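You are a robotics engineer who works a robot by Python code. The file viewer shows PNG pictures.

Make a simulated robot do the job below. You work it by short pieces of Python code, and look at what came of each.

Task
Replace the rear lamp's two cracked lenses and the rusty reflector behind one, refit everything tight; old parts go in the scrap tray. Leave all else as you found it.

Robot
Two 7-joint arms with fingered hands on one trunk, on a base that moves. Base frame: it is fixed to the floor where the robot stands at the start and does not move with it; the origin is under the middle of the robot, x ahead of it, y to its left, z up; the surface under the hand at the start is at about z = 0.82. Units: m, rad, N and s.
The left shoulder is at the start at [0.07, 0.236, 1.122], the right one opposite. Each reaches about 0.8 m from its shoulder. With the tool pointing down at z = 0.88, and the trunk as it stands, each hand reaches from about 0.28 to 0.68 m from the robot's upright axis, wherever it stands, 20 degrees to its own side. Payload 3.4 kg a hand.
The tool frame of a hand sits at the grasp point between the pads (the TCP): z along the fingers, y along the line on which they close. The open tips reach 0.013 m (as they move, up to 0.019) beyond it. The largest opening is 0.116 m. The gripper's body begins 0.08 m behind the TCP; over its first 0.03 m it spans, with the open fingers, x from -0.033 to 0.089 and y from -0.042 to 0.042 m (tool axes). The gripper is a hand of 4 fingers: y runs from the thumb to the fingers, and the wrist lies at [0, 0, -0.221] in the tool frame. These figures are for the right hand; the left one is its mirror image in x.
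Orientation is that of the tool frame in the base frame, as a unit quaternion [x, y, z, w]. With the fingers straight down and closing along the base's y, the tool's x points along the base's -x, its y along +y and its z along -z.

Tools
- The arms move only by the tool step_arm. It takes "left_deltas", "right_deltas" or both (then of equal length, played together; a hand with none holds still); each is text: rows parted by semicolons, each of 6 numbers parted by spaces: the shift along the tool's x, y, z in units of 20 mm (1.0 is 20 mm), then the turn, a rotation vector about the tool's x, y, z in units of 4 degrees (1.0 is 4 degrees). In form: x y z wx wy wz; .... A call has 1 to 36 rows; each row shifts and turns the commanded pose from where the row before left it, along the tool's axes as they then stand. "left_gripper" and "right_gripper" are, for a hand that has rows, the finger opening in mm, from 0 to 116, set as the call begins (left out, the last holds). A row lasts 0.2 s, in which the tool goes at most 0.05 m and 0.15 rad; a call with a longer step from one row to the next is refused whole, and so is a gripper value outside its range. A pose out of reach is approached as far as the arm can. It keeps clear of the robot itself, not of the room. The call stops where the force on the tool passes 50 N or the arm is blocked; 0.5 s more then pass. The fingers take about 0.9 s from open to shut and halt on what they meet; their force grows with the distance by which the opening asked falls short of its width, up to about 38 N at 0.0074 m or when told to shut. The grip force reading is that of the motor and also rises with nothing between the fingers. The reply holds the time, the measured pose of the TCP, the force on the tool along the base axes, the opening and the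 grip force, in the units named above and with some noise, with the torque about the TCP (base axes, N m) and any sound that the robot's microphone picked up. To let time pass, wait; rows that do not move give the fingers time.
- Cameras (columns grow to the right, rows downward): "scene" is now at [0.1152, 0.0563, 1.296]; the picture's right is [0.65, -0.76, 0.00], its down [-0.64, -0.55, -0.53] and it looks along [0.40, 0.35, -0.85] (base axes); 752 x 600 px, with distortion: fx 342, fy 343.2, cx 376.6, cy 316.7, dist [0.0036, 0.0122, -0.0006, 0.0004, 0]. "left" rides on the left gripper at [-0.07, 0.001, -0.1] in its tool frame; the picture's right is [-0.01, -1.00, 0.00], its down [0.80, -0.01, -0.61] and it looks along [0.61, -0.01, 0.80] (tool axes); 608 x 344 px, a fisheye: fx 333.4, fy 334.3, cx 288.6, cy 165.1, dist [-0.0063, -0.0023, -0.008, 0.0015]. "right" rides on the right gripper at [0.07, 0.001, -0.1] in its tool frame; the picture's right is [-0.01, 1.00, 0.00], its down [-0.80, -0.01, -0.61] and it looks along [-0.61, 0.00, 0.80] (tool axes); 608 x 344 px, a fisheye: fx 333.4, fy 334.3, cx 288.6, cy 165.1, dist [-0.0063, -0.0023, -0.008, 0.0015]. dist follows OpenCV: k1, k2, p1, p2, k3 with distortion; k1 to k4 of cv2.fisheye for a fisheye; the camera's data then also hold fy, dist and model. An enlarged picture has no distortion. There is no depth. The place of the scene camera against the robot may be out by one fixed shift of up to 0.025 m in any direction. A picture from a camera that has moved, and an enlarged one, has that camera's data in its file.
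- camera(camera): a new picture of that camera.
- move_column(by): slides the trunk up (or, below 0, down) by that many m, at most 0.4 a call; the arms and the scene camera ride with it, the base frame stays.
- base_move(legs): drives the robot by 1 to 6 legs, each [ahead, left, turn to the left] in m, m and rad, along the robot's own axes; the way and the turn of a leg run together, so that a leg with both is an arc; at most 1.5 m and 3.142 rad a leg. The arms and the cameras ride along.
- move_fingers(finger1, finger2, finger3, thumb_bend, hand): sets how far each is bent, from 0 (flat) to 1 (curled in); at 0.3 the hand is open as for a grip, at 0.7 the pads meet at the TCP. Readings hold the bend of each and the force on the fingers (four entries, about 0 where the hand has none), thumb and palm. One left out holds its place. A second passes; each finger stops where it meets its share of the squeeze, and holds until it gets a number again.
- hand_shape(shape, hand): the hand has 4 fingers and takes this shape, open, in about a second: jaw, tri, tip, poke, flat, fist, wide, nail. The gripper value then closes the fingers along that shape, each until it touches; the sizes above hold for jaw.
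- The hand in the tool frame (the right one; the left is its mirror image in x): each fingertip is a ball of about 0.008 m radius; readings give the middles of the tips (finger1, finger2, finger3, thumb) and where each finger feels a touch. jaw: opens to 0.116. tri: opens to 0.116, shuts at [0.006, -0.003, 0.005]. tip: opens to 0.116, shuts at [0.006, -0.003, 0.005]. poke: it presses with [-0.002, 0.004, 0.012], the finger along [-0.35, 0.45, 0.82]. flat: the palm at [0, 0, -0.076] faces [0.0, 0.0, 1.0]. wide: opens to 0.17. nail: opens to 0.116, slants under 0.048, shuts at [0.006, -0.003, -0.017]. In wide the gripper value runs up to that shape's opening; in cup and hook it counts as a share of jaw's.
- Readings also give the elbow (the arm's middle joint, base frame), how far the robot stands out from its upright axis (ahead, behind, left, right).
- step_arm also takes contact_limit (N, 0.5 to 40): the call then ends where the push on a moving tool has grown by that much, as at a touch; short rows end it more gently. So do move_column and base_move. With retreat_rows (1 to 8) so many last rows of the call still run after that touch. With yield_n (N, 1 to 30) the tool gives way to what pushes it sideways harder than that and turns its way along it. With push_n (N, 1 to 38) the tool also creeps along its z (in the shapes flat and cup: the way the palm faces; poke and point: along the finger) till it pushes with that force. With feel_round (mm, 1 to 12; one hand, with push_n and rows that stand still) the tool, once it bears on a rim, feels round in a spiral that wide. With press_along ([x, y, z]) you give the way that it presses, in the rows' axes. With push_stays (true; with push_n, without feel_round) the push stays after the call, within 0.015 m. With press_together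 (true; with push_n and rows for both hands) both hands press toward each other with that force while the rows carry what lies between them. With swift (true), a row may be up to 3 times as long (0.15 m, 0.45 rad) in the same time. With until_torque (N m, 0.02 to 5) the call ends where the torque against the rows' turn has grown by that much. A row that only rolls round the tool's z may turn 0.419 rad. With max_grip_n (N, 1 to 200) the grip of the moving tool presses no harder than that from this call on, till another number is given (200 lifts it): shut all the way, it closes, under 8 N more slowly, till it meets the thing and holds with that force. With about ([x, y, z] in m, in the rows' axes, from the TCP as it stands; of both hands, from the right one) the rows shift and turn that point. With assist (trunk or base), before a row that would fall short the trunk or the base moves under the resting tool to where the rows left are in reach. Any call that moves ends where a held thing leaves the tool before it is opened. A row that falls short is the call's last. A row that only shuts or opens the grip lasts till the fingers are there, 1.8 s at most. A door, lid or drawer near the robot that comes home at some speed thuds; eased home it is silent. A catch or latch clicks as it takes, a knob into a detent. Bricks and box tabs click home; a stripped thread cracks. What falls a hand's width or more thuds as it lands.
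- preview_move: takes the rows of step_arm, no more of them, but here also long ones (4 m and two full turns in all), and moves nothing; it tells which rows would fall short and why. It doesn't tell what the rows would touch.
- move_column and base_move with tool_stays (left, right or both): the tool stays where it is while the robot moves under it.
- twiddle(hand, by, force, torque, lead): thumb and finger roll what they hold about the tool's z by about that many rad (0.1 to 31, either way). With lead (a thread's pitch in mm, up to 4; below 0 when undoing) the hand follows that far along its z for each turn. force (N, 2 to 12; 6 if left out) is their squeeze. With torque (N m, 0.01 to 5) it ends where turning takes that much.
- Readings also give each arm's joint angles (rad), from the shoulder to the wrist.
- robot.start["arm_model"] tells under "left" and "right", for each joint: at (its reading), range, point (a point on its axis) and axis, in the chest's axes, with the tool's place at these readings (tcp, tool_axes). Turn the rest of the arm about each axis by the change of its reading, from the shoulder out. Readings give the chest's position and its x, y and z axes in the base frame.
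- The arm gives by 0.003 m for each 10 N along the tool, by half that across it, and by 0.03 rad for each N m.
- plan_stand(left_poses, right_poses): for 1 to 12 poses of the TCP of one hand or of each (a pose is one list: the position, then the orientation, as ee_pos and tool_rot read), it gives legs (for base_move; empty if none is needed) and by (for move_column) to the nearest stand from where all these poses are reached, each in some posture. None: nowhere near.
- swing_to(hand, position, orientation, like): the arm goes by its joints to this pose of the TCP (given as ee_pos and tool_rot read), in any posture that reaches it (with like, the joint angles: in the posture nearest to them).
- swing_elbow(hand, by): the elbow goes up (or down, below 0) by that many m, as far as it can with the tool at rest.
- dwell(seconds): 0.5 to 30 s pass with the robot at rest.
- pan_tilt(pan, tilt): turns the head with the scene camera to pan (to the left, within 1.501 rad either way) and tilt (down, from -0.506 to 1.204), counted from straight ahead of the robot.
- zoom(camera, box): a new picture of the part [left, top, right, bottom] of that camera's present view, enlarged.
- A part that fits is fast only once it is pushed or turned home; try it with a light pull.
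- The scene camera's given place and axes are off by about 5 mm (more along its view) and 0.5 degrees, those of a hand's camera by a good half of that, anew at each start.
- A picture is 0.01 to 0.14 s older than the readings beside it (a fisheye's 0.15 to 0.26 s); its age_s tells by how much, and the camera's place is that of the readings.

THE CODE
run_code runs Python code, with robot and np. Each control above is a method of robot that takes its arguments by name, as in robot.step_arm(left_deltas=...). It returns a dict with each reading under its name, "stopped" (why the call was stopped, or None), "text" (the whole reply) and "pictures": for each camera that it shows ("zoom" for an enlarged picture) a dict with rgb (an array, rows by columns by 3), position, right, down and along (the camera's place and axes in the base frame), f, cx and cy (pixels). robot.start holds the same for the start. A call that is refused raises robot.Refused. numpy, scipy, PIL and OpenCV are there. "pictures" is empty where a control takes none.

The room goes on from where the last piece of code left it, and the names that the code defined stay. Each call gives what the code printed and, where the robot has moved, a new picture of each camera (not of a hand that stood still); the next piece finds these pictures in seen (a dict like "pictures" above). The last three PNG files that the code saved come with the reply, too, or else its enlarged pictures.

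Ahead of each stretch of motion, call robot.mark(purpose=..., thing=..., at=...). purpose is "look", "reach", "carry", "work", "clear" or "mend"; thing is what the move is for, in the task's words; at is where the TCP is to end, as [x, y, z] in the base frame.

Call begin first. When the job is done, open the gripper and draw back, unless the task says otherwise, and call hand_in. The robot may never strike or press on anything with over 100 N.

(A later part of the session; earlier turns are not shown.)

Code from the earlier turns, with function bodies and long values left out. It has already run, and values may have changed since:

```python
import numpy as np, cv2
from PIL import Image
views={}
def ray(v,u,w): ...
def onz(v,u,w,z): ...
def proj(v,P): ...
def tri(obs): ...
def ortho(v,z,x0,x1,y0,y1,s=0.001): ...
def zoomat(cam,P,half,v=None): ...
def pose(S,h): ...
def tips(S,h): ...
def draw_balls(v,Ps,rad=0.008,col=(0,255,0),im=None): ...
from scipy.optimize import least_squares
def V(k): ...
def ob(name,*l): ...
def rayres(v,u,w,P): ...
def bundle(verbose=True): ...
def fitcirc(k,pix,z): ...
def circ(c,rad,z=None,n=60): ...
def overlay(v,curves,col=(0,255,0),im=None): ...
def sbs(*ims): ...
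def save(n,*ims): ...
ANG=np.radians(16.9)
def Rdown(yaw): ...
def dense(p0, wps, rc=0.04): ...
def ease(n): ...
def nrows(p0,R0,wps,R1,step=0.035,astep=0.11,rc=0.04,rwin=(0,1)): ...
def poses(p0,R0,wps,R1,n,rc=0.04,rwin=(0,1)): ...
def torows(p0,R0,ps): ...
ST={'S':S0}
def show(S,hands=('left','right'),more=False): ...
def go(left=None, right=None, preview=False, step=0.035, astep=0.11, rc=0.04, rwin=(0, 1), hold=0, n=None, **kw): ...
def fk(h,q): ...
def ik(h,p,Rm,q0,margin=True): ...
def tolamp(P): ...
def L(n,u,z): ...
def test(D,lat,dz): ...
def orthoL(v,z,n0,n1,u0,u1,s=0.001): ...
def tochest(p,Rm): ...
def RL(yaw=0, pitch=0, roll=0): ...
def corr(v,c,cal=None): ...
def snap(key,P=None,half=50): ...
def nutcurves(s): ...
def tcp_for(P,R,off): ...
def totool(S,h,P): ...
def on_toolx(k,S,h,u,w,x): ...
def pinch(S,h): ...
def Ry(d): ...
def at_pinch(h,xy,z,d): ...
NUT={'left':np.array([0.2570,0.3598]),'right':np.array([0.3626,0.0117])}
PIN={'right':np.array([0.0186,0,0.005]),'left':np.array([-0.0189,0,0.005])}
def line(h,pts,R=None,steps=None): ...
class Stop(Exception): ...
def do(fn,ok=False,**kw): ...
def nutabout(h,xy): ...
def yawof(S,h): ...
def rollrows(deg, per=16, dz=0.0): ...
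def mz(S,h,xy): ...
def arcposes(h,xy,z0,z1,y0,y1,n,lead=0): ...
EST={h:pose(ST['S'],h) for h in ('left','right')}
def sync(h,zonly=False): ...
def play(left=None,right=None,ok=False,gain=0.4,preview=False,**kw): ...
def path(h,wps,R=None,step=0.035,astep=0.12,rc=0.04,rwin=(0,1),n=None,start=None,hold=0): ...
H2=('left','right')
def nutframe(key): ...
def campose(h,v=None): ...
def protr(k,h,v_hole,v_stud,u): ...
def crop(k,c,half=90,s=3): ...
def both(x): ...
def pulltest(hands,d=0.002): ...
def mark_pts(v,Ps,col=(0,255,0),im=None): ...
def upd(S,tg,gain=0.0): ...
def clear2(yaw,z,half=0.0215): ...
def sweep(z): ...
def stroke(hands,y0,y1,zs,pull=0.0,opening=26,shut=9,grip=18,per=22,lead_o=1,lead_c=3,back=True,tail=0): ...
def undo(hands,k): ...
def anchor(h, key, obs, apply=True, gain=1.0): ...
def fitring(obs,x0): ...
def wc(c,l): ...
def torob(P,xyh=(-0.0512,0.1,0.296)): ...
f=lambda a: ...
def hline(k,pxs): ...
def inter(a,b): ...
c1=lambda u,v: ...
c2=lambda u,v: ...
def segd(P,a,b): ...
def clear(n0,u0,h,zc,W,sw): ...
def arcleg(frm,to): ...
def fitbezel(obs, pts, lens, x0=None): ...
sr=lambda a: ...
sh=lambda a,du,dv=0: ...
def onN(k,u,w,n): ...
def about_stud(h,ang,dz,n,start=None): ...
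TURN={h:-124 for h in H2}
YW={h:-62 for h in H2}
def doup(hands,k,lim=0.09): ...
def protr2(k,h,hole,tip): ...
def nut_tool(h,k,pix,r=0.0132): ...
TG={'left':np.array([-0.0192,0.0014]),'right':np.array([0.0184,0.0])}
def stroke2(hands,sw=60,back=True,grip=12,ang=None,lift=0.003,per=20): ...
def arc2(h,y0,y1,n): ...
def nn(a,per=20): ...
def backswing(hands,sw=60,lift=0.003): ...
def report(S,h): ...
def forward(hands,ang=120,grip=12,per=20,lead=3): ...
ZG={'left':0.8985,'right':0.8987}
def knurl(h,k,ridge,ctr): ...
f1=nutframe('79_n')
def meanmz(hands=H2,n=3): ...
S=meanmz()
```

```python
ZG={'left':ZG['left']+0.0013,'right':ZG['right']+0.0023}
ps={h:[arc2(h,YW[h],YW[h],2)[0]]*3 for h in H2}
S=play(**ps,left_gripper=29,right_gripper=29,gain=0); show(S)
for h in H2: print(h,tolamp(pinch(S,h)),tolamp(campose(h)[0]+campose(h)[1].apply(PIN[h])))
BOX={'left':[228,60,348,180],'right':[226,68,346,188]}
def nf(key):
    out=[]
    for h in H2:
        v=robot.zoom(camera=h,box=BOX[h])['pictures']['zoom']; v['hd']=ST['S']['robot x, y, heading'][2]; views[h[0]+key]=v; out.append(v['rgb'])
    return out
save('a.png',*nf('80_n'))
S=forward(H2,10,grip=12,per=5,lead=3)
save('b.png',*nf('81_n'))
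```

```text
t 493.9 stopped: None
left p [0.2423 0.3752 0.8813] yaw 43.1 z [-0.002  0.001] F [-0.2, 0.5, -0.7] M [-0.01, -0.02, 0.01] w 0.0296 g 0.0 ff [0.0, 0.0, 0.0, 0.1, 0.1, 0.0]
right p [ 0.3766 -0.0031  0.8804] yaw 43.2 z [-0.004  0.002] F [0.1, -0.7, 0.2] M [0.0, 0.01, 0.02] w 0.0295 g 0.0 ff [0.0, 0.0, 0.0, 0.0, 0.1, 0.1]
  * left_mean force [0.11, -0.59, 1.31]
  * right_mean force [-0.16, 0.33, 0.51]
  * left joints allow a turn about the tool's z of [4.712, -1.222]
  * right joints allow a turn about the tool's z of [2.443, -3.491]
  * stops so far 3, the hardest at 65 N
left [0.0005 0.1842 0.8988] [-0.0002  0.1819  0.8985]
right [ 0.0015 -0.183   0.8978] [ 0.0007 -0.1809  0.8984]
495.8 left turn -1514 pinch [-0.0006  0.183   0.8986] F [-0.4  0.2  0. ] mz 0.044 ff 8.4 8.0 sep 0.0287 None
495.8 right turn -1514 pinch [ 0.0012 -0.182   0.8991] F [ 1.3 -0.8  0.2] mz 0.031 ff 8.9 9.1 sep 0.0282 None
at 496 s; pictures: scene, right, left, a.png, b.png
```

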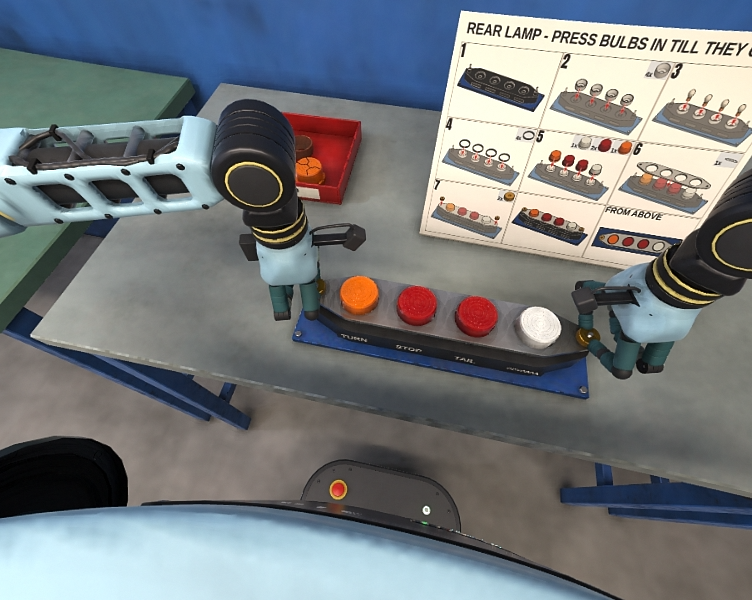

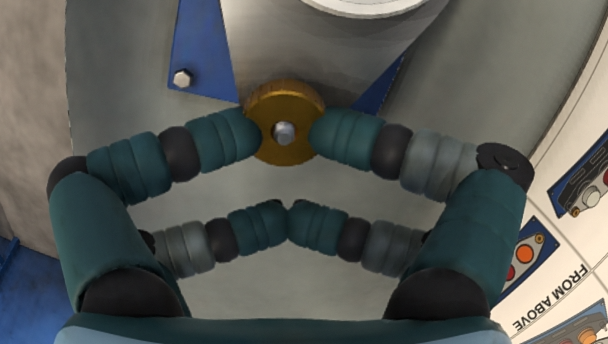

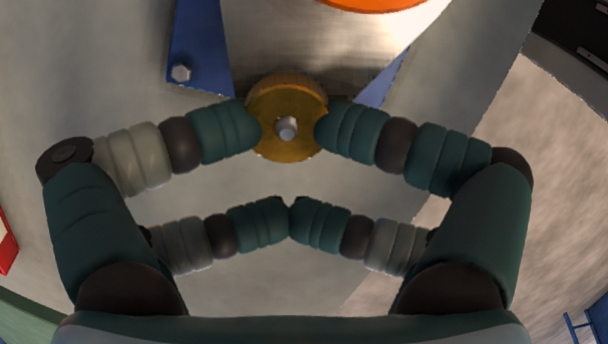

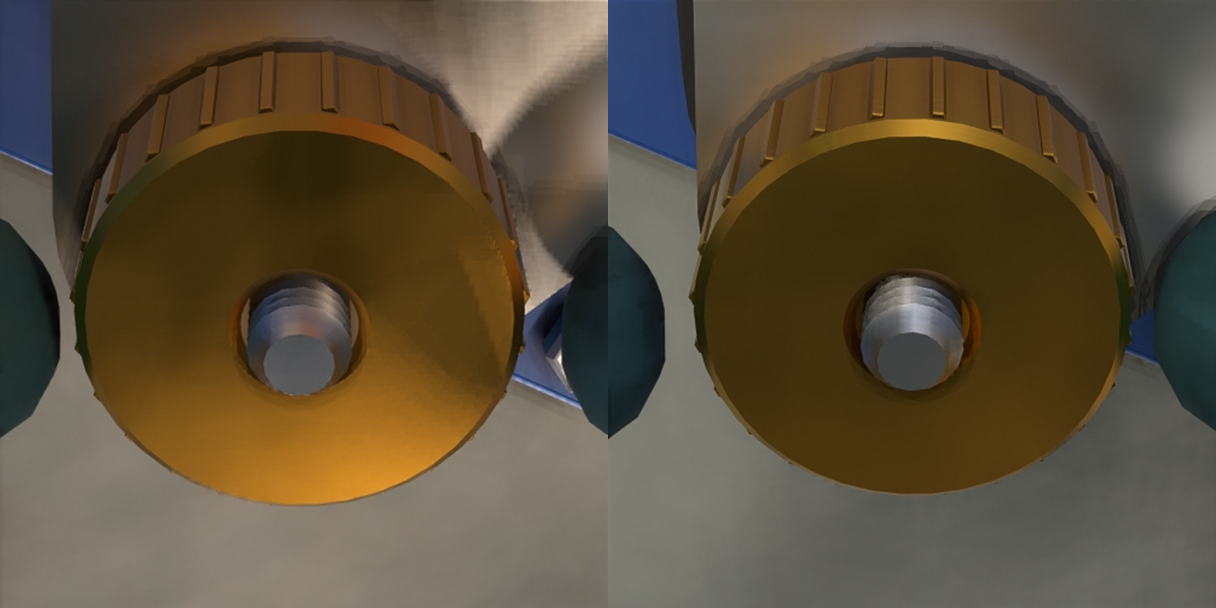

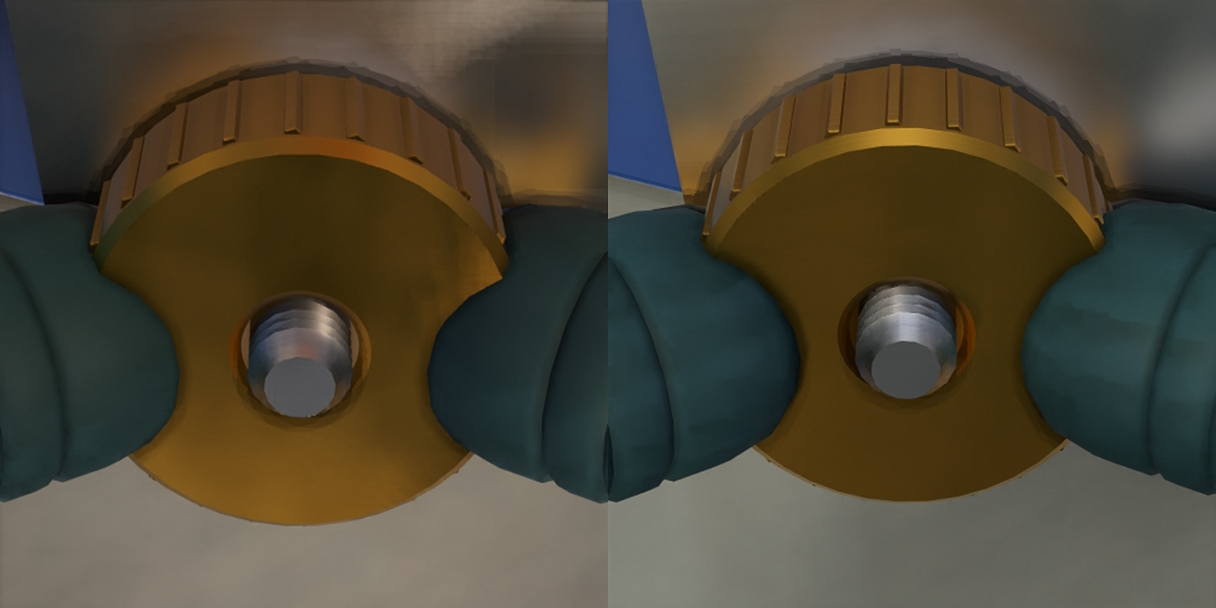

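```python
print('L',knurl('left','l80_n',(267,109),(300,335)),knurl('left','l81_n',(293,131),(300,355)))
print('R',knurl('right','r80_n',(270,115),(303,335)),knurl('right','r81_n',(286,121),(297,342)))
for h in H2:
    ab=[float(x) for x in PIN[h]]
    y0=YW[h]
    S=do('step_arm',ok=True,**{h+'_deltas':';'.join(['0 0 0 0 0 1.2']+['0 0 0 0 0 2.05']*4)},about=ab,until_torque=0.2)
    print(h,S['stopped']); sync(h); YW[h]=float(yawof(S,h)); TURN[h]+=YW[h]-y0; report(S,h); print(YW[h])
save('b.png',*nf('82_n'))
```

```text
L (np.float64(6.2), np.float64(26.4)) (np.float64(5.7), np.float64(16.8))
R (np.float64(4.9), np.float64(26.3)) (np.float64(4.7), np.float64(16.3))
left None
497.4 left turn -1551.1975716591387 pinch [0.0034 0.1846 0.8985] F [1.2 6.1 0.1] mz 0.068 ff 6.5 4.9 sep 0.0278 None
-21.197571659138692
right None
500.0 right turn -1551.1962403110197 pinch [ 0.0008 -0.181   0.8974] F [-1.6  0.2 -0.1] mz 0.011 ff 6.0 8.0 sep 0.0269 None
-21.196240311019597
at 500 s; pictures: scene, right, left, b.png
```

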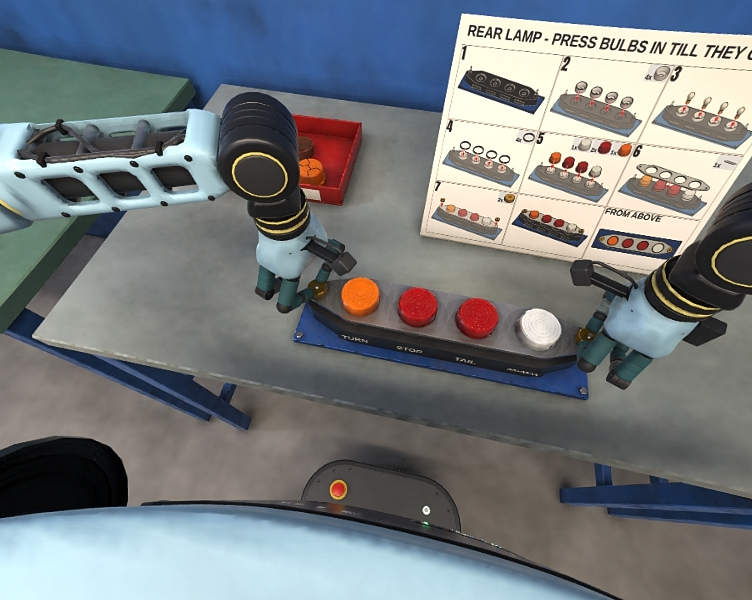

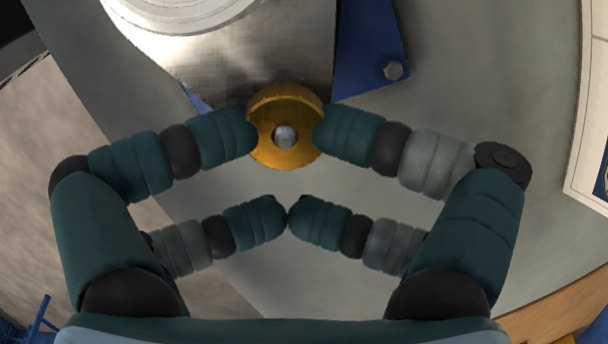

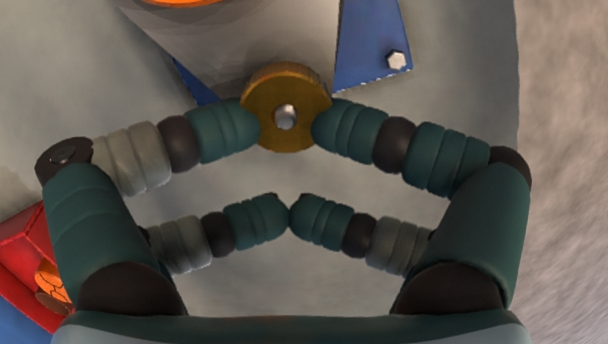

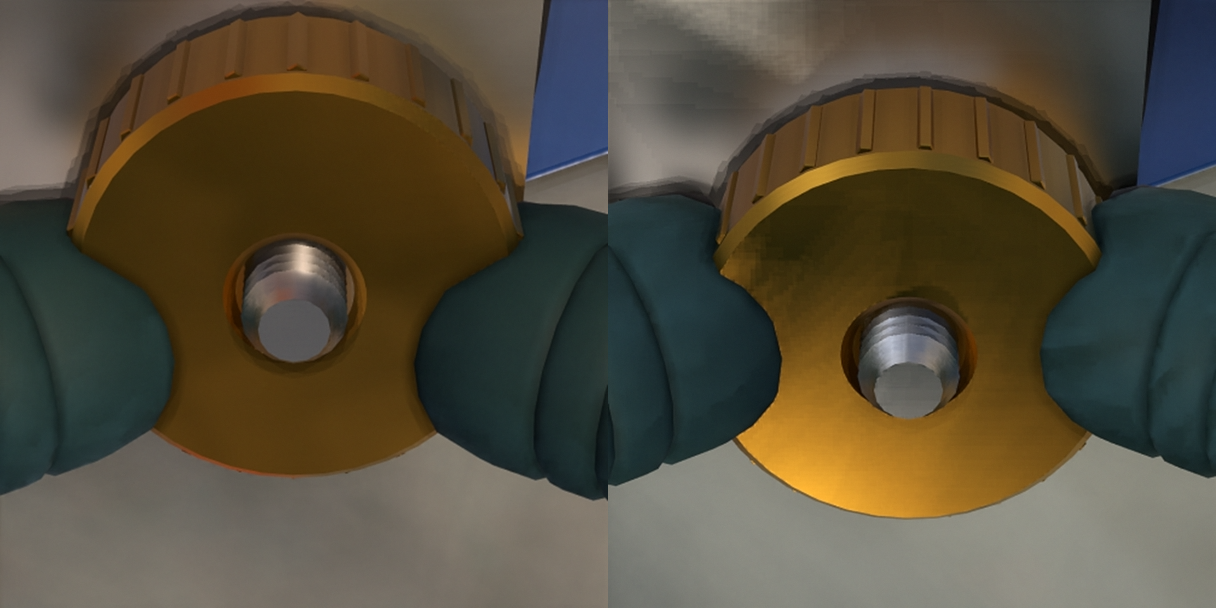

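```python
print('L',knurl('left','l82_n',(296,68),(295,298)),'R',knurl('right','r82_n',(318,147),(301,356)))
print('79',knurl('left','l79_n',(271,82),(306,302)),knurl('right','r79_n',(294,58),(329,272)))
print('76',knurl('left','l76_n',(262,85),(278,303)),knurl('right','r76_n',(279,94),(304,311)))
print('75',knurl('left','l75_n',(282,76),(300,298)),knurl('right','r75_n',(315,103),(303,314)))
print('74',knurl('left','l74_n',(299,75),(297,299)),knurl('right','r74_n',(319,110),(301,320)))
print('73',knurl('left','l73_n',(269,131),(279,351)),knurl('right','r73_n',(285,90),(310,300)))
print('orig',knurl('left','l4_nut',(302,183),(301,310)),knurl('right','r4_nut',(312,182),(314,304)), knurl('right','r11',(311,90),(308,300)))
print('protr',protr2('l80_n','left',(300,335),(299,364)),protr2('r80_n','right',(304,335),(302,361)),protr2('l82_n','left',(295,298),(294,330)),protr2('r82_n','right',(301,356),(300,391)))
print('protr orig',protr2('l4_nut','left',(301,310),(301,324)),protr2('r4_nut','right',(314,304),(313,319)),protr2('l5_nut','left',(309,327),(310,343)),protr2('r5_nut','right',(288,309),(287,323)))
```

```text
L (np.float64(10.7), np.float64(-21.2)) R (np.float64(5.4), np.float64(-21.4))
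79 (np.float64(6.6), np.float64(26.3)) (np.float64(6.0), np.float64(26.4))
76 (np.float64(6.8), np.float64(-59.4)) (np.float64(7.2), np.float64(-59.9))
75 (np.float64(7.1), np.float64(-59.6)) (np.float64(13.5), np.float64(-59.9))
74 (np.float64(2.5), np.float64(-59.4)) (np.float64(12.1), np.float64(-59.7))
73 (np.float64(5.4), np.float64(-59.3)) (np.float64(6.9), np.float64(-60.0))
orig (np.float64(2.8), np.float64(0.1)) (np.float64(1.8), np.float64(0.0)) (np.float64(2.8), np.float64(-57.4))
protr 3.19 2.87 3.6 3.71
protr orig 3.32 3.5 3.92 3.3
at 500 s; pictures: none, as the robot has not moved
```

```python
from scipy.ndimage import map_coordinates, gaussian_filter
def edgefit(k,c0,r0,z,w=0.0005,angs=None,it=3,fixr=False):
    v=V(k); im=gaussian_filter(v['rgb'].astype(float),(1.0,1.0,0)); im=np.log(im+8)
    c=np.array(c0[:2],float); r=r0
    d=np.array(v['position'][:2])-c; a0=np.arctan2(d[1],d[0])
    A=a0+np.radians(np.arange(0,360,3) if angs is None else np.array(angs))
    for i in range(it):
        t=np.linspace(-w,w,41); P=[]; W=[]
        for a in A:
            e=np.array([np.cos(a),np.sin(a)]); pts=np.c_[c+np.outer(r+t,e),np.full(len(t),z)]; uv=proj(v,pts)
            pr=np.stack([map_coordinates(im[:,:,j],[uv[:,1],uv[:,0]],order=1,mode='nearest') for j in range(3)],1)
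            g=np.linalg.norm(np.gradient(pr,axis=0),axis=1); j=int(np.argmax(g[1:-1]))+1
            s=(g[j-1]-g[j+1])/(2*(g[j-1]-2*g[j]+g[j+1])-1e-12); s=np.clip(s,-1,1)
            P.append(c+(r+t[j]+s*(t[1]-t[0]))*e); W.append(g[j])
        P=np.array(P); W=np.minimum(np.array(W)/np.median(W),1)
        f=lambda x:(np.linalg.norm(P-x[:2],axis=1)-(r0 if fixr else x[2]))*W/0.00005
        x=least_squares(f,np.r_[c,r],loss='cauchy',x_scale=0.001).x; c=x[:2]; r=r0 if fixr else x[2]; w*=0.7
    return c,r,P
def protr3(k,hole,tip,showim=True):
    v=V(k); z=0.8995
    c0=onz(v,*hole,z); t0=onz(v,*tip,z)
    # scale from the outline first
    ch,rh,Ph=edgefit(k,c0,0.0042,z,w=0.0005,angs=np.arange(-125,126,3))
    ct,rt,Pt=edgefit(k,t0,0.00215,z,w=0.0004)
    o=np.array(v['position']); u=(ch-o[:2])/np.linalg.norm(ch-o[:2]); tan=np.linalg.norm(ch-o[:2])/(o[2]-z)
    dl=(ct-ch)@u; H=o[2]-z; h=H*dl/(dl+tan*H)
    im=overlay(v,[circ(np.r_[ch,z],rh),circ(np.r_[ct,z],rt)])
    uv=proj(v,np.r_[ch,z])[0].astype(int); im=cv2.resize(im[uv[1]-85:uv[1]+85,uv[0]-85:uv[0]+85],(340,340),interpolation=cv2.INTER_CUBIC)
    print(k,'protrusion %.2f'%(h*1000*0.0042/rh),'raw %.2f'%(h*1000),'rh %.2f rt %.2f side %.2f tan %.2f'%(rh*1000,rt*1000,np.cross(np.r_[u,0],np.r_[ct-ch,0])[2]*1000,tan))
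    return im
R_=[('r4_nut',(314,304),(313,319)),('r5_nut',(288,309),(287,323)),('r11',(308,300),(306,332)),('r70_n',(291,300),(290,316)),('r77_n',(315,297),(315,329)),('r80_n',(304,335),(302,361))]
L_=[('l4_nut',(301,310),(301,324)),('l5_nut',(309,327),(310,343)),('l11',(303,302),(305,332)),('l70_n',(325,343),(325,360)),('l77_n',(310,313),(309,346)),('l80_n',(300,335),(299,364))]
a=[protr3(*x) for x in R_]; b=[protr3(*x) for x in L_]
Image.fromarray(np.vstack([np.hstack(a[:3]+b[:1]),np.hstack(a[3:]+b[1:2]),np.hstack(b[2:])])).save('a.png')
```

```text
r4_nut protrusion 3.73 raw 3.62 rh 4.08 rt 2.08 side 0.01 tan 0.48
r5_nut protrusion 3.72 raw 3.59 rh 4.06 rt 2.13 side 0.02 tan 0.43
r11 protrusion 3.63 raw 3.61 rh 4.18 rt 2.14 side 0.04 tan 0.63
r70_n protrusion 2.00 raw 1.84 rh 3.87 rt 2.18 side -0.41 tan 0.49
r77_n protrusion 3.22 raw 3.09 rh 4.02 rt 2.13 side 0.04 tan 0.62
r80_n protrusion 3.93 raw 3.56 rh 3.80 rt 2.13 side 0.39 tan 0.61
l4_nut protrusion 4.06 raw 3.93 rh 4.07 rt 2.16 side 0.03 tan 0.45
l5_nut protrusion 5.05 raw 4.19 rh 3.49 rt 2.31 side 0.27 tan 0.40
l11 protrusion 3.31 raw 3.30 rh 4.19 rt 2.14 side 0.02 tan 0.59
l70_n protrusion 1.70 raw 1.71 rh 4.24 rt 2.08 side 0.00 tan 0.45
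l77_n protrusion 3.79 raw 3.74 rh 4.15 rt 2.11 side -0.02 tan 0.60
l80_n protrusion 5.06 raw 4.22 rh 3.51 rt 2.14 side 0.01 tan 0.58
at 500 s; pictures: a.png
```

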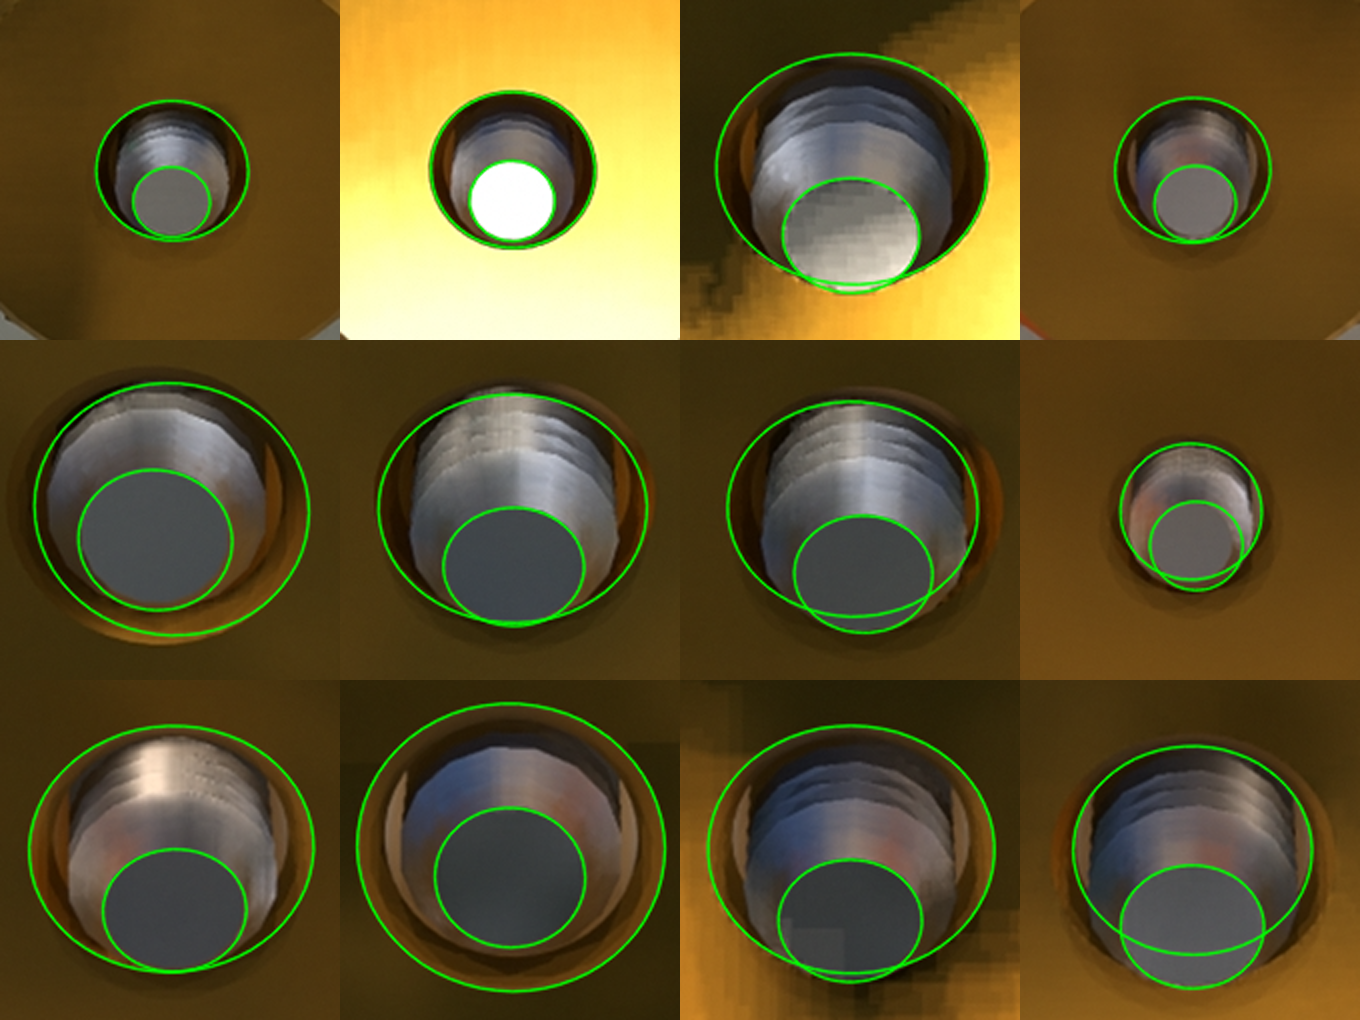

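```python
def protr4(k,rim,tip,angs=None):
    v=V(k); z=0.8985
    c0,r0,_=fitcirc(k,rim,z); t0=onz(v,*tip,z)
    ch,rh,Ph=edgefit(k,c0,r0,z,w=0.0003,angs=angs)
    ct,rt,Pt=edgefit(k,t0,0.00215,z,w=0.0004)
    o=np.array(v['position']); u=(ch-o[:2])/np.linalg.norm(ch-o[:2]); tan=np.linalg.norm(ch-o[:2])/(o[2]-z)
    dl=(ct-ch)@u; H=o[2]-z; h=H*dl/(dl+tan*H)
    im=overlay(v,[circ(np.r_[ch,z],rh),circ(np.r_[ct,z],rt)])
    print(k,'tip over rim %.2f'%(h*1000*0.013/rh),'rh %.2f rt %.2f side %.2f tan %.2f'%(rh*1000,rt*1000,np.cross(np.r_[u,0],np.r_[ct-ch,0])[2]*1000,tan))
    return cv2.resize(im,(400,400),interpolation=cv2.INTER_AREA)
R_=[('r4_nut',[(193,298),(435,298),(314,407),(313,184)],(313,319)),('r5_nut',[(157,300),(420,300),(288,423),(288,171)],(287,323)),('r11',[(94,290),(524,290),(308,463),(310,93)],(306,332)),
    ('r70_n',[(54,290),(532,290),(292,495),(297,56)],(290,316)),('r77_n',[(96,290),(535,290),(315,464),(315,84)],(315,329)),('r80_n',[(87,320),(522,320),(304,494),(304,118)],(302,361))]
L_=[('l4_nut',[(178,305),(425,305),(300,414),(302,184)],(301,324)),('l5_nut',[(177,320),(441,320),(309,448),(309,191)],(310,343)),('l11',[(80,290),(526,290),(303,475),(303,85)],(305,332)),
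    ('l70_n',[(82,330),(570,330),(325,546),(330,90)],(325,360)),('l77_n',[(84,300),(536,300),(310,486),(310,94)],(309,346)),('l80_n',[(76,320),(524,320),(300,506),(300,111)],(299,364))]
a=[protr4(*x) for x in R_]; b=[protr4(*x) for x in L_]
Image.fromarray(np.vstack([np.hstack(a[:3]+b[:1]),np.hstack(a[3:]+b[1:2]),np.hstack(b[2:])])).save('a.png')
```

```text
r4_nut tip over rim 4.46 rh 13.09 rt 2.09 side 0.00 tan 0.48
r5_nut tip over rim 4.68 rh 13.13 rt 2.15 side 0.07 tan 0.42
r11 tip over rim 4.37 rh 13.34 rt 2.17 side 0.03 tan 0.62
r70_n tip over rim 2.61 rh 13.55 rt 2.21 side 0.02 tan 0.48
r77_n tip over rim 4.57 rh 13.26 rt 2.16 side -0.01 tan 0.61
r80_n tip over rim 4.72 rh 13.26 rt 2.16 side -0.01 tan 0.60
l4_nut tip over rim 4.83 rh 12.99 rt 2.17 side 0.05 tan 0.45
l5_nut tip over rim 4.51 rh 13.25 rt 2.32 side 0.27 tan 0.40
l11 tip over rim 4.04 rh 13.30 rt 2.16 side 0.05 tan 0.59
l70_n tip over rim 2.43 rh 13.42 rt 2.11 side 0.00 tan 0.45
l77_n tip over rim 4.67 rh 13.16 rt 2.14 side 0.00 tan 0.59
l80_n tip over rim 4.49 rh 13.32 rt 2.17 side 0.02 tan 0.57
at 500 s; pictures: a.png
```

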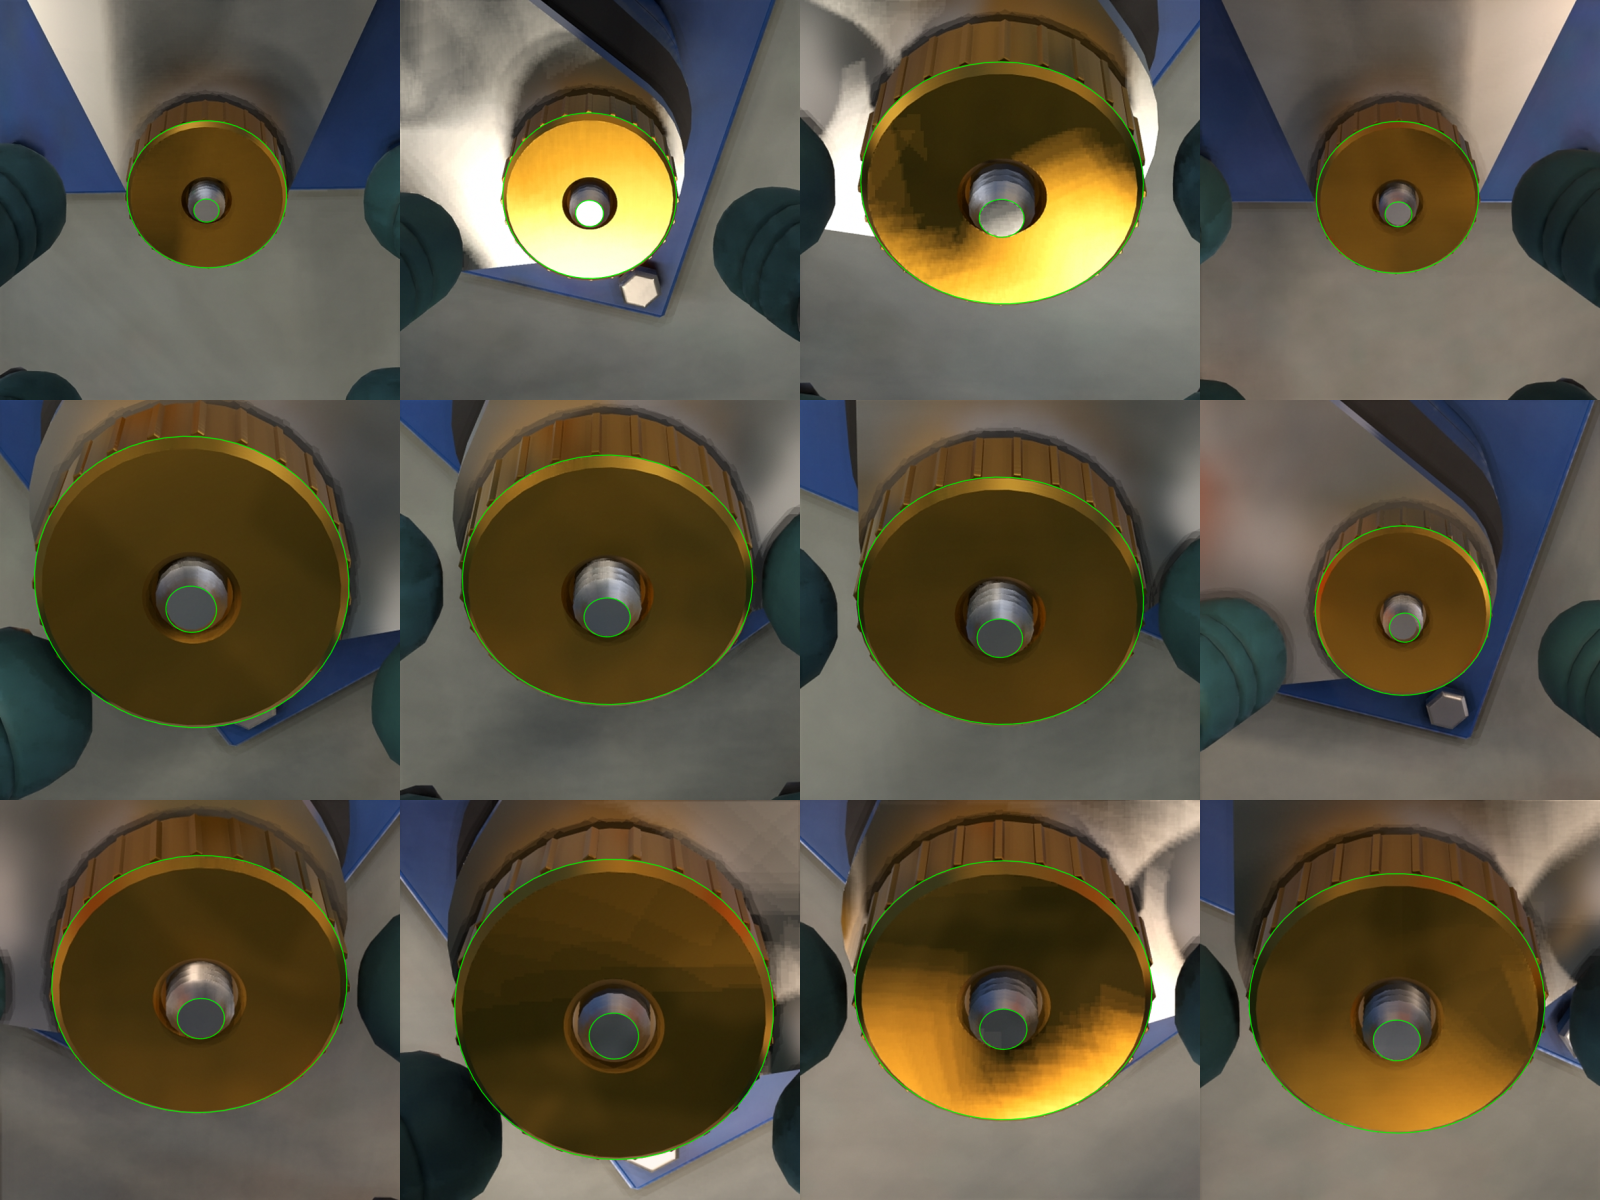

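```python
END={h:np.zeros(3) for h in H2}
ZG={h:0.8985 for h in H2}
ps={h:[EST[h]]*2+[(at_pinch(h,NUT[h],ZG[h],YW[h]),Ry(YW[h]))]*2 for h in H2}
S=play(**ps,left_gripper=29,right_gripper=29,gain=0); show(S)
for h in H2: print(h,tolamp(pinch(S,h)),tolamp(campose(h)[0]+campose(h)[1].apply(PIN[h])))
save('a.png',*nf('83_n'))
```

```text
t 502.9 stopped: None
left p [0.2555 0.3771 0.8803] yaw -4.5 z [0.002 0.01 ] F [0.1, -0.2, 0.2] M [0.0, 0.01, 0.0] w 0.0295 g 0.0 ff [0.1, 0.0, 0.1, 0.0, 0.0, 0.0]
right p [ 0.3616 -0.008   0.8822] yaw -4.5 z [0.001 0.001] F [0.3, 0.2, -0.4] M [0.01, 0.0, 0.0] w 0.029 g 0.0 ff [0.0, 0.1, 0.0, 0.0, 0.1, 0.0]
  * left joints allow a turn about the tool's z of [3.84, -2.094]
  * right joints allow a turn about the tool's z of [1.571, -4.363]
  * stops so far 3, the hardest at 65 N
left [-0.0026  0.182   0.8977] [-0.0025  0.1814  0.8981]
right [ 0.0005 -0.1818  0.8988] [ 0.0012 -0.1829  0.8993]
at 503 s; pictures: scene, right, left, a.png
```

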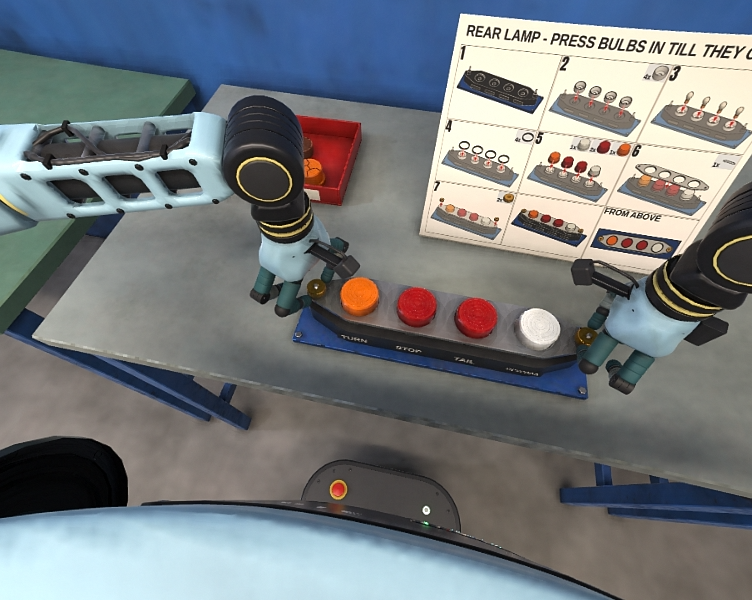

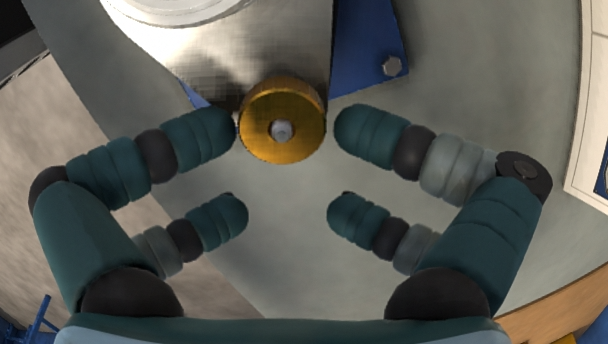

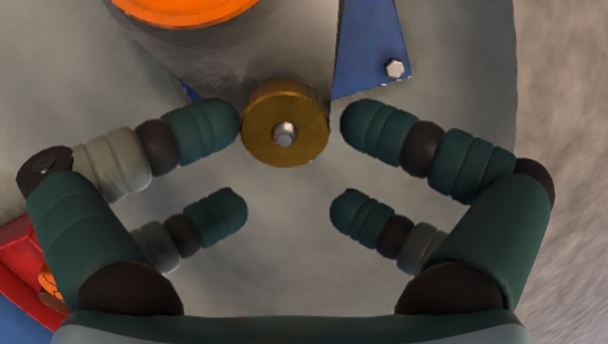

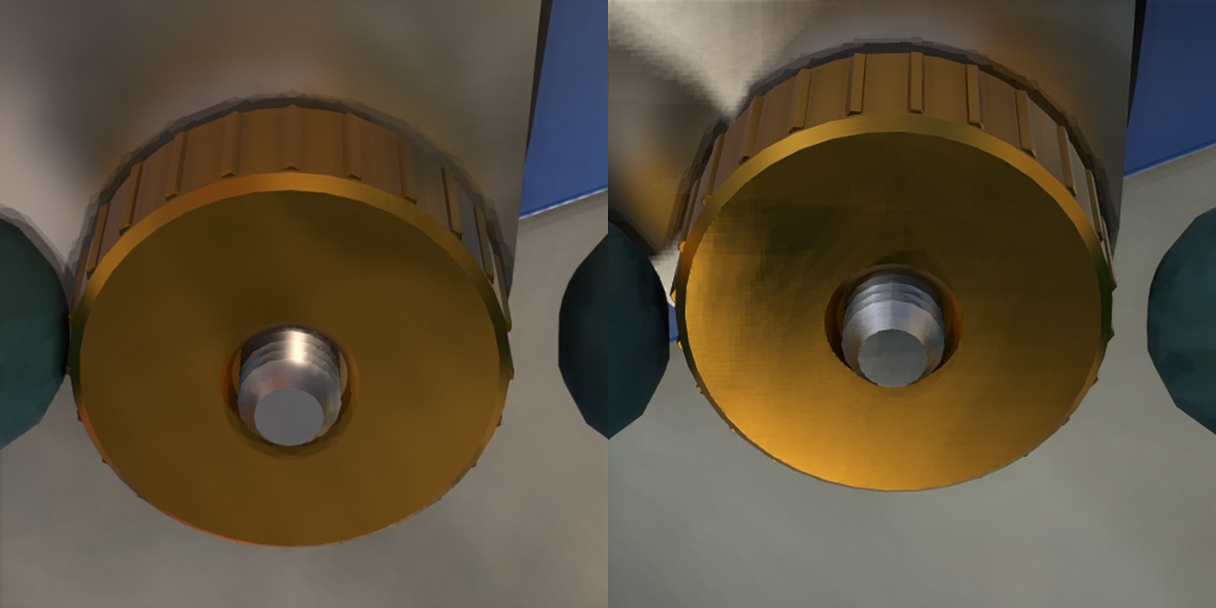

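```python
rim={'left':[(69,370),(512,370),(290,546),(290,172),(140,238),(445,238),(150,500),(435,500)],'right':[(68,310),(504,310),(285,491),(287,113),(135,178),(440,178),(145,448),(428,448)]}
for h in H2:
    t,x=nut_tool(h,h[0]+'83_n',rim[h]); p,R=EST[h]
    zt=0.5*t[2]+0.5*(-(0.8986-(campose(h)[0][2]+pose(ST['S'],h)[0][2])/2))
    tx=t[0]+(zt-t[2])*(-0.6 if h=='right' else 0.6)
    d=R.apply(np.r_[np.array([tx,t[1]])-TG[h],0]); d[2]=0
    print(h,t,round(zt,4),round(tx,4),d*1000)
    EST[h]=(np.r_[at_pinch(h,NUT[h],0.9,YW[h])[:2]-d[:2],0.8986+zt],R)
print('phase',knurl('left','l83_n',(291,167),(290,388)),knurl('right','r83_n',(309,110),(285,325)))
ZG={h:0.8980 for h in H2}
S=play(**{h:[(at_pinch(h,NUT[h],ZG[h],YW[h]),Ry(YW[h]))]*2 for h in H2},gain=0)
S=forward(H2,12,grip=14,per=9,lead=3)
save('a.png',*nf('84_n'))
```

```text
left [-0.015   0.0025 -0.0167] -0.0172 -0.0153 [1.4063 3.8152 0.    ]
right [ 0.0189 -0.0012 -0.0173] -0.0168 0.0186 [-1.1994  0.2696  0.    ]
phase (np.float64(10.6), np.float64(-21.2)) (np.float64(3.5), np.float64(-21.4))
505.5 left turn -1563.1975716591387 pinch [0.0023 0.1864 0.8992] F [1.1 5.1 0.4] mz 0.163 ff 14.5 10.2 sep 0.0270 None
505.5 right turn -1563.1962403110197 pinch [ 0.0019 -0.1828  0.8988] F [-0.3  0.7 -0.1] mz 0.211 ff 12.4 12.8 sep 0.0286 None
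at 505 s; pictures: scene, right, left, a.png
```

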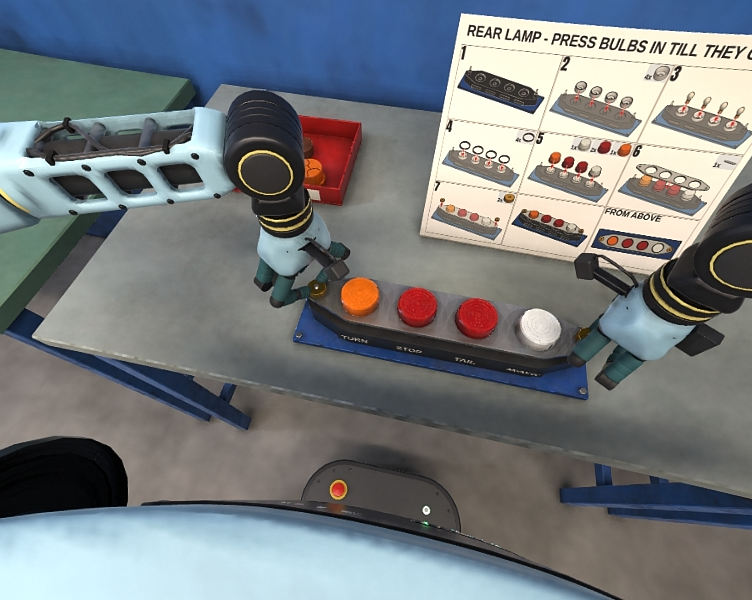

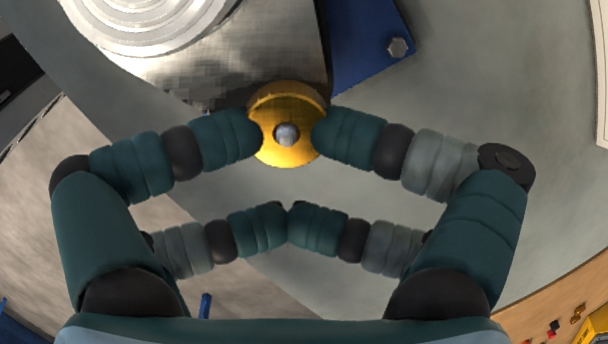

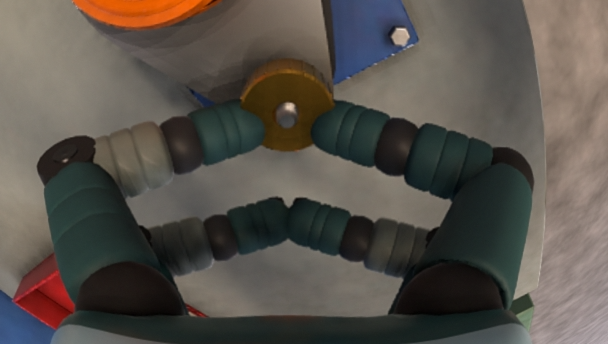

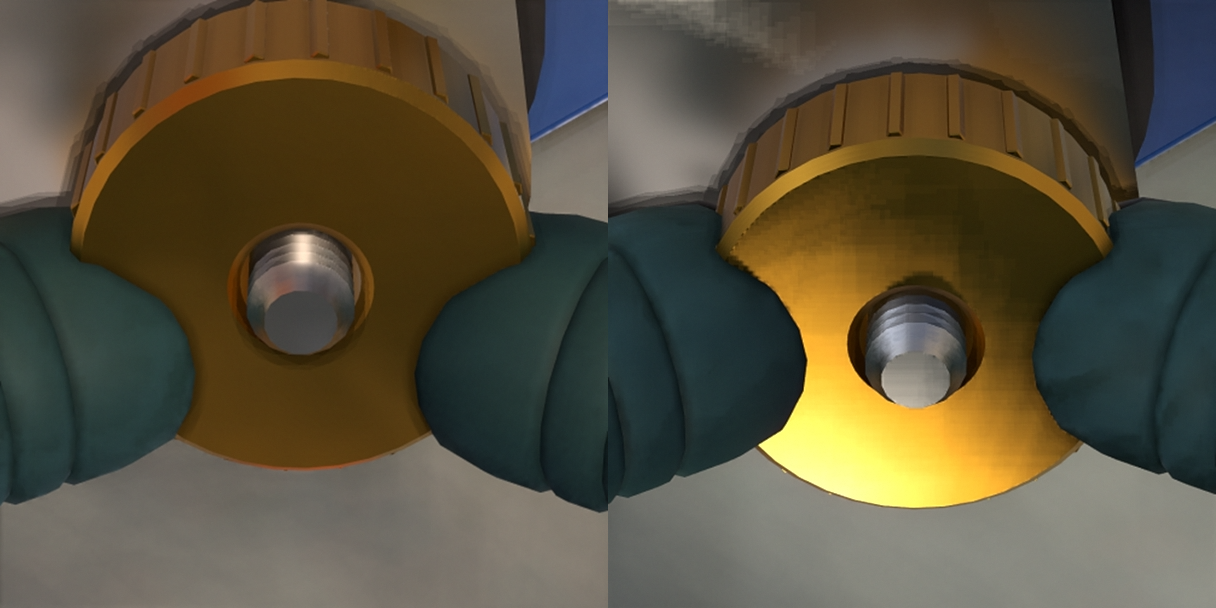

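```python
print('phase',knurl('left','l84_n',(319,54),(301,290)),knurl('right','r84_n',(287,133),(308,346)))
p,R=EST['left']; F=np.array(ST['S']['left_contact_force']); d=R.apply([-0.002,0,0]); d[2]=0
EST['left']=(p-d,R); print(d,F)
```

```text
phase (np.float64(10.6), np.float64(-32.6)) (np.float64(2.7), np.float64(-33.3))
[-0.0006 -0.0019  0.    ] [1.1 5.1 0.4]
at 505 s; pictures: none, as the robot has not moved
```

```python
S=forward(H2,10,grip=14,per=9,lead=1)
save('a.png',*nf('85_n'))
```

```text
506.8 left turn -1573.1975716591387 pinch [0.0019 0.1827 0.8977] F [ 3.2  1.5 -0.4] mz -0.044 ff 9.6 7.6 sep 0.0285 None
506.8 right turn -1573.1962403110197 pinch [-0.0007 -0.1852  0.8996] F [-4.5 -3.5 -0.1] mz 0.005 ff 7.2 9.3 sep 0.0291 None
at 507 s; pictures: scene, right, left, a.png
```

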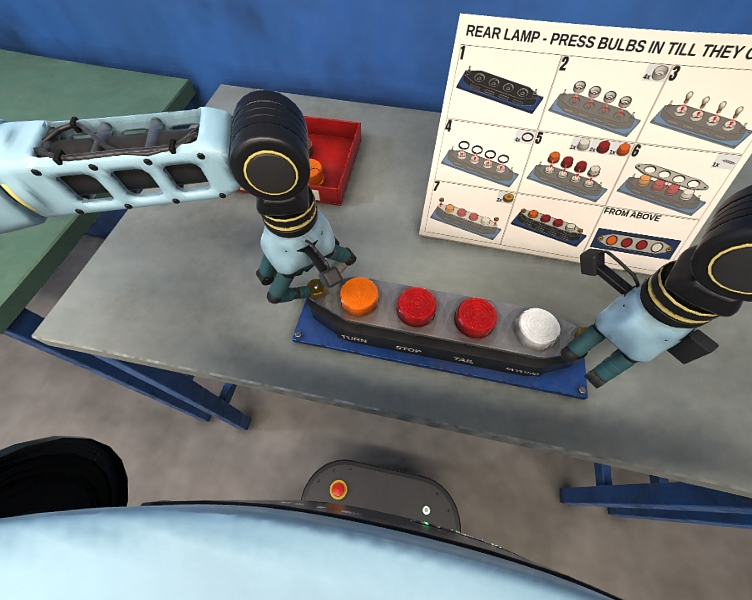

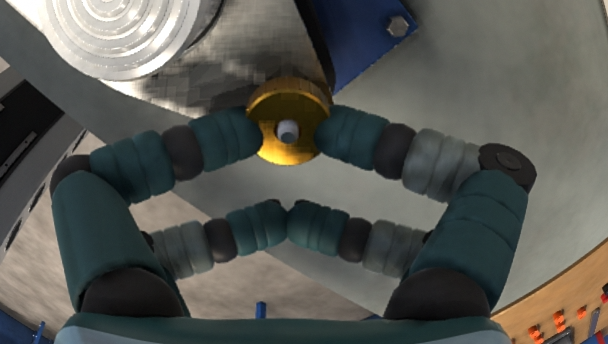

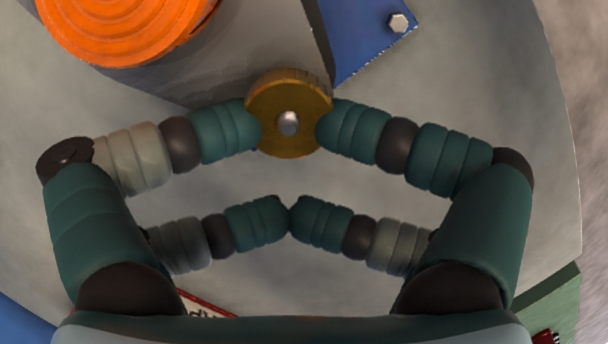

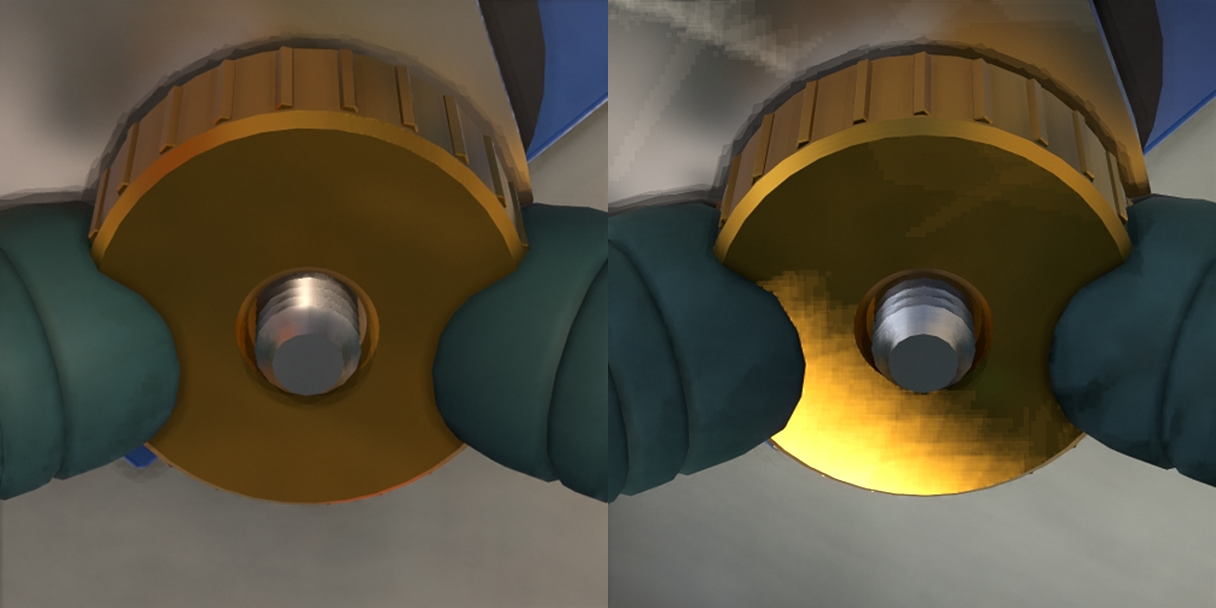

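```python
print('phase',knurl('left','l85_n',(285,107),(308,333)),knurl('right','r85_n',(313,112),(315,331)))
save('a.png',views['l12']['rgb'],views['r12']['rgb'])
save('b.png',views['l13']['rgb'],views['r13']['rgb'])
save('c.png',views['l14']['rgb'],views['r14']['rgb'])
for k in ('12','13','14','73_n','74_n','76_n','78_n','81_n','85_n','69_n'):
    print(k,[round(float((campose(h,views[h[0]+k])[0])[2]+0.017),4) for h in H2])
S=ST['S']; print([(h,S[h+'_bend'],S[h+'_width'],S[h+'_gripper_force'],S.get(h+'_touch'),S[h+'_fingertips']) for h in H2])
```

```text
phase (np.float64(9.5), np.float64(-43.1)) (np.float64(3.2), np.float64(-43.5))
12 [0.8986, 0.8983]
13 [0.8984, 0.8976]
14 [0.8978, 0.8969]
73_n [0.9011, 0.898]
74_n [0.8985, 0.8996]
76_n [0.8979, 0.8988]
78_n [0.8988, 0.8968]
81_n [0.8973, 0.8982]
85_n [0.8974, 0.8984]
69_n [0.8979, 0.8985]
[('left', [0.71, 0.77, 0.77, 0.48], 0.0102, 8.9, [[-0.019, 0.0129, -0.0179], None, None, [-0.0184, -0.0107, -0.0185]], [[-0.0187, 0.0153, -0.0184], [0.0188, 0.0061, -0.0212], [0.0177, -0.0057, -0.0204], [-0.019, -0.0132, -0.0187]]), ('right', [0.71, 0.77, 0.77, 0.48], 0.0098, 7.3, [[0.0182, 0.0134, -0.018], None, None, [0.0188, -0.0108, -0.0184]], [[0.0188, 0.0154, -0.0184], [-0.0191, 0.0061, -0.0214], [-0.0188, -0.0061, -0.0203], [0.0176, -0.0137, -0.0185]])]
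at 507 s; pictures: a.png, b.png, c.png
```

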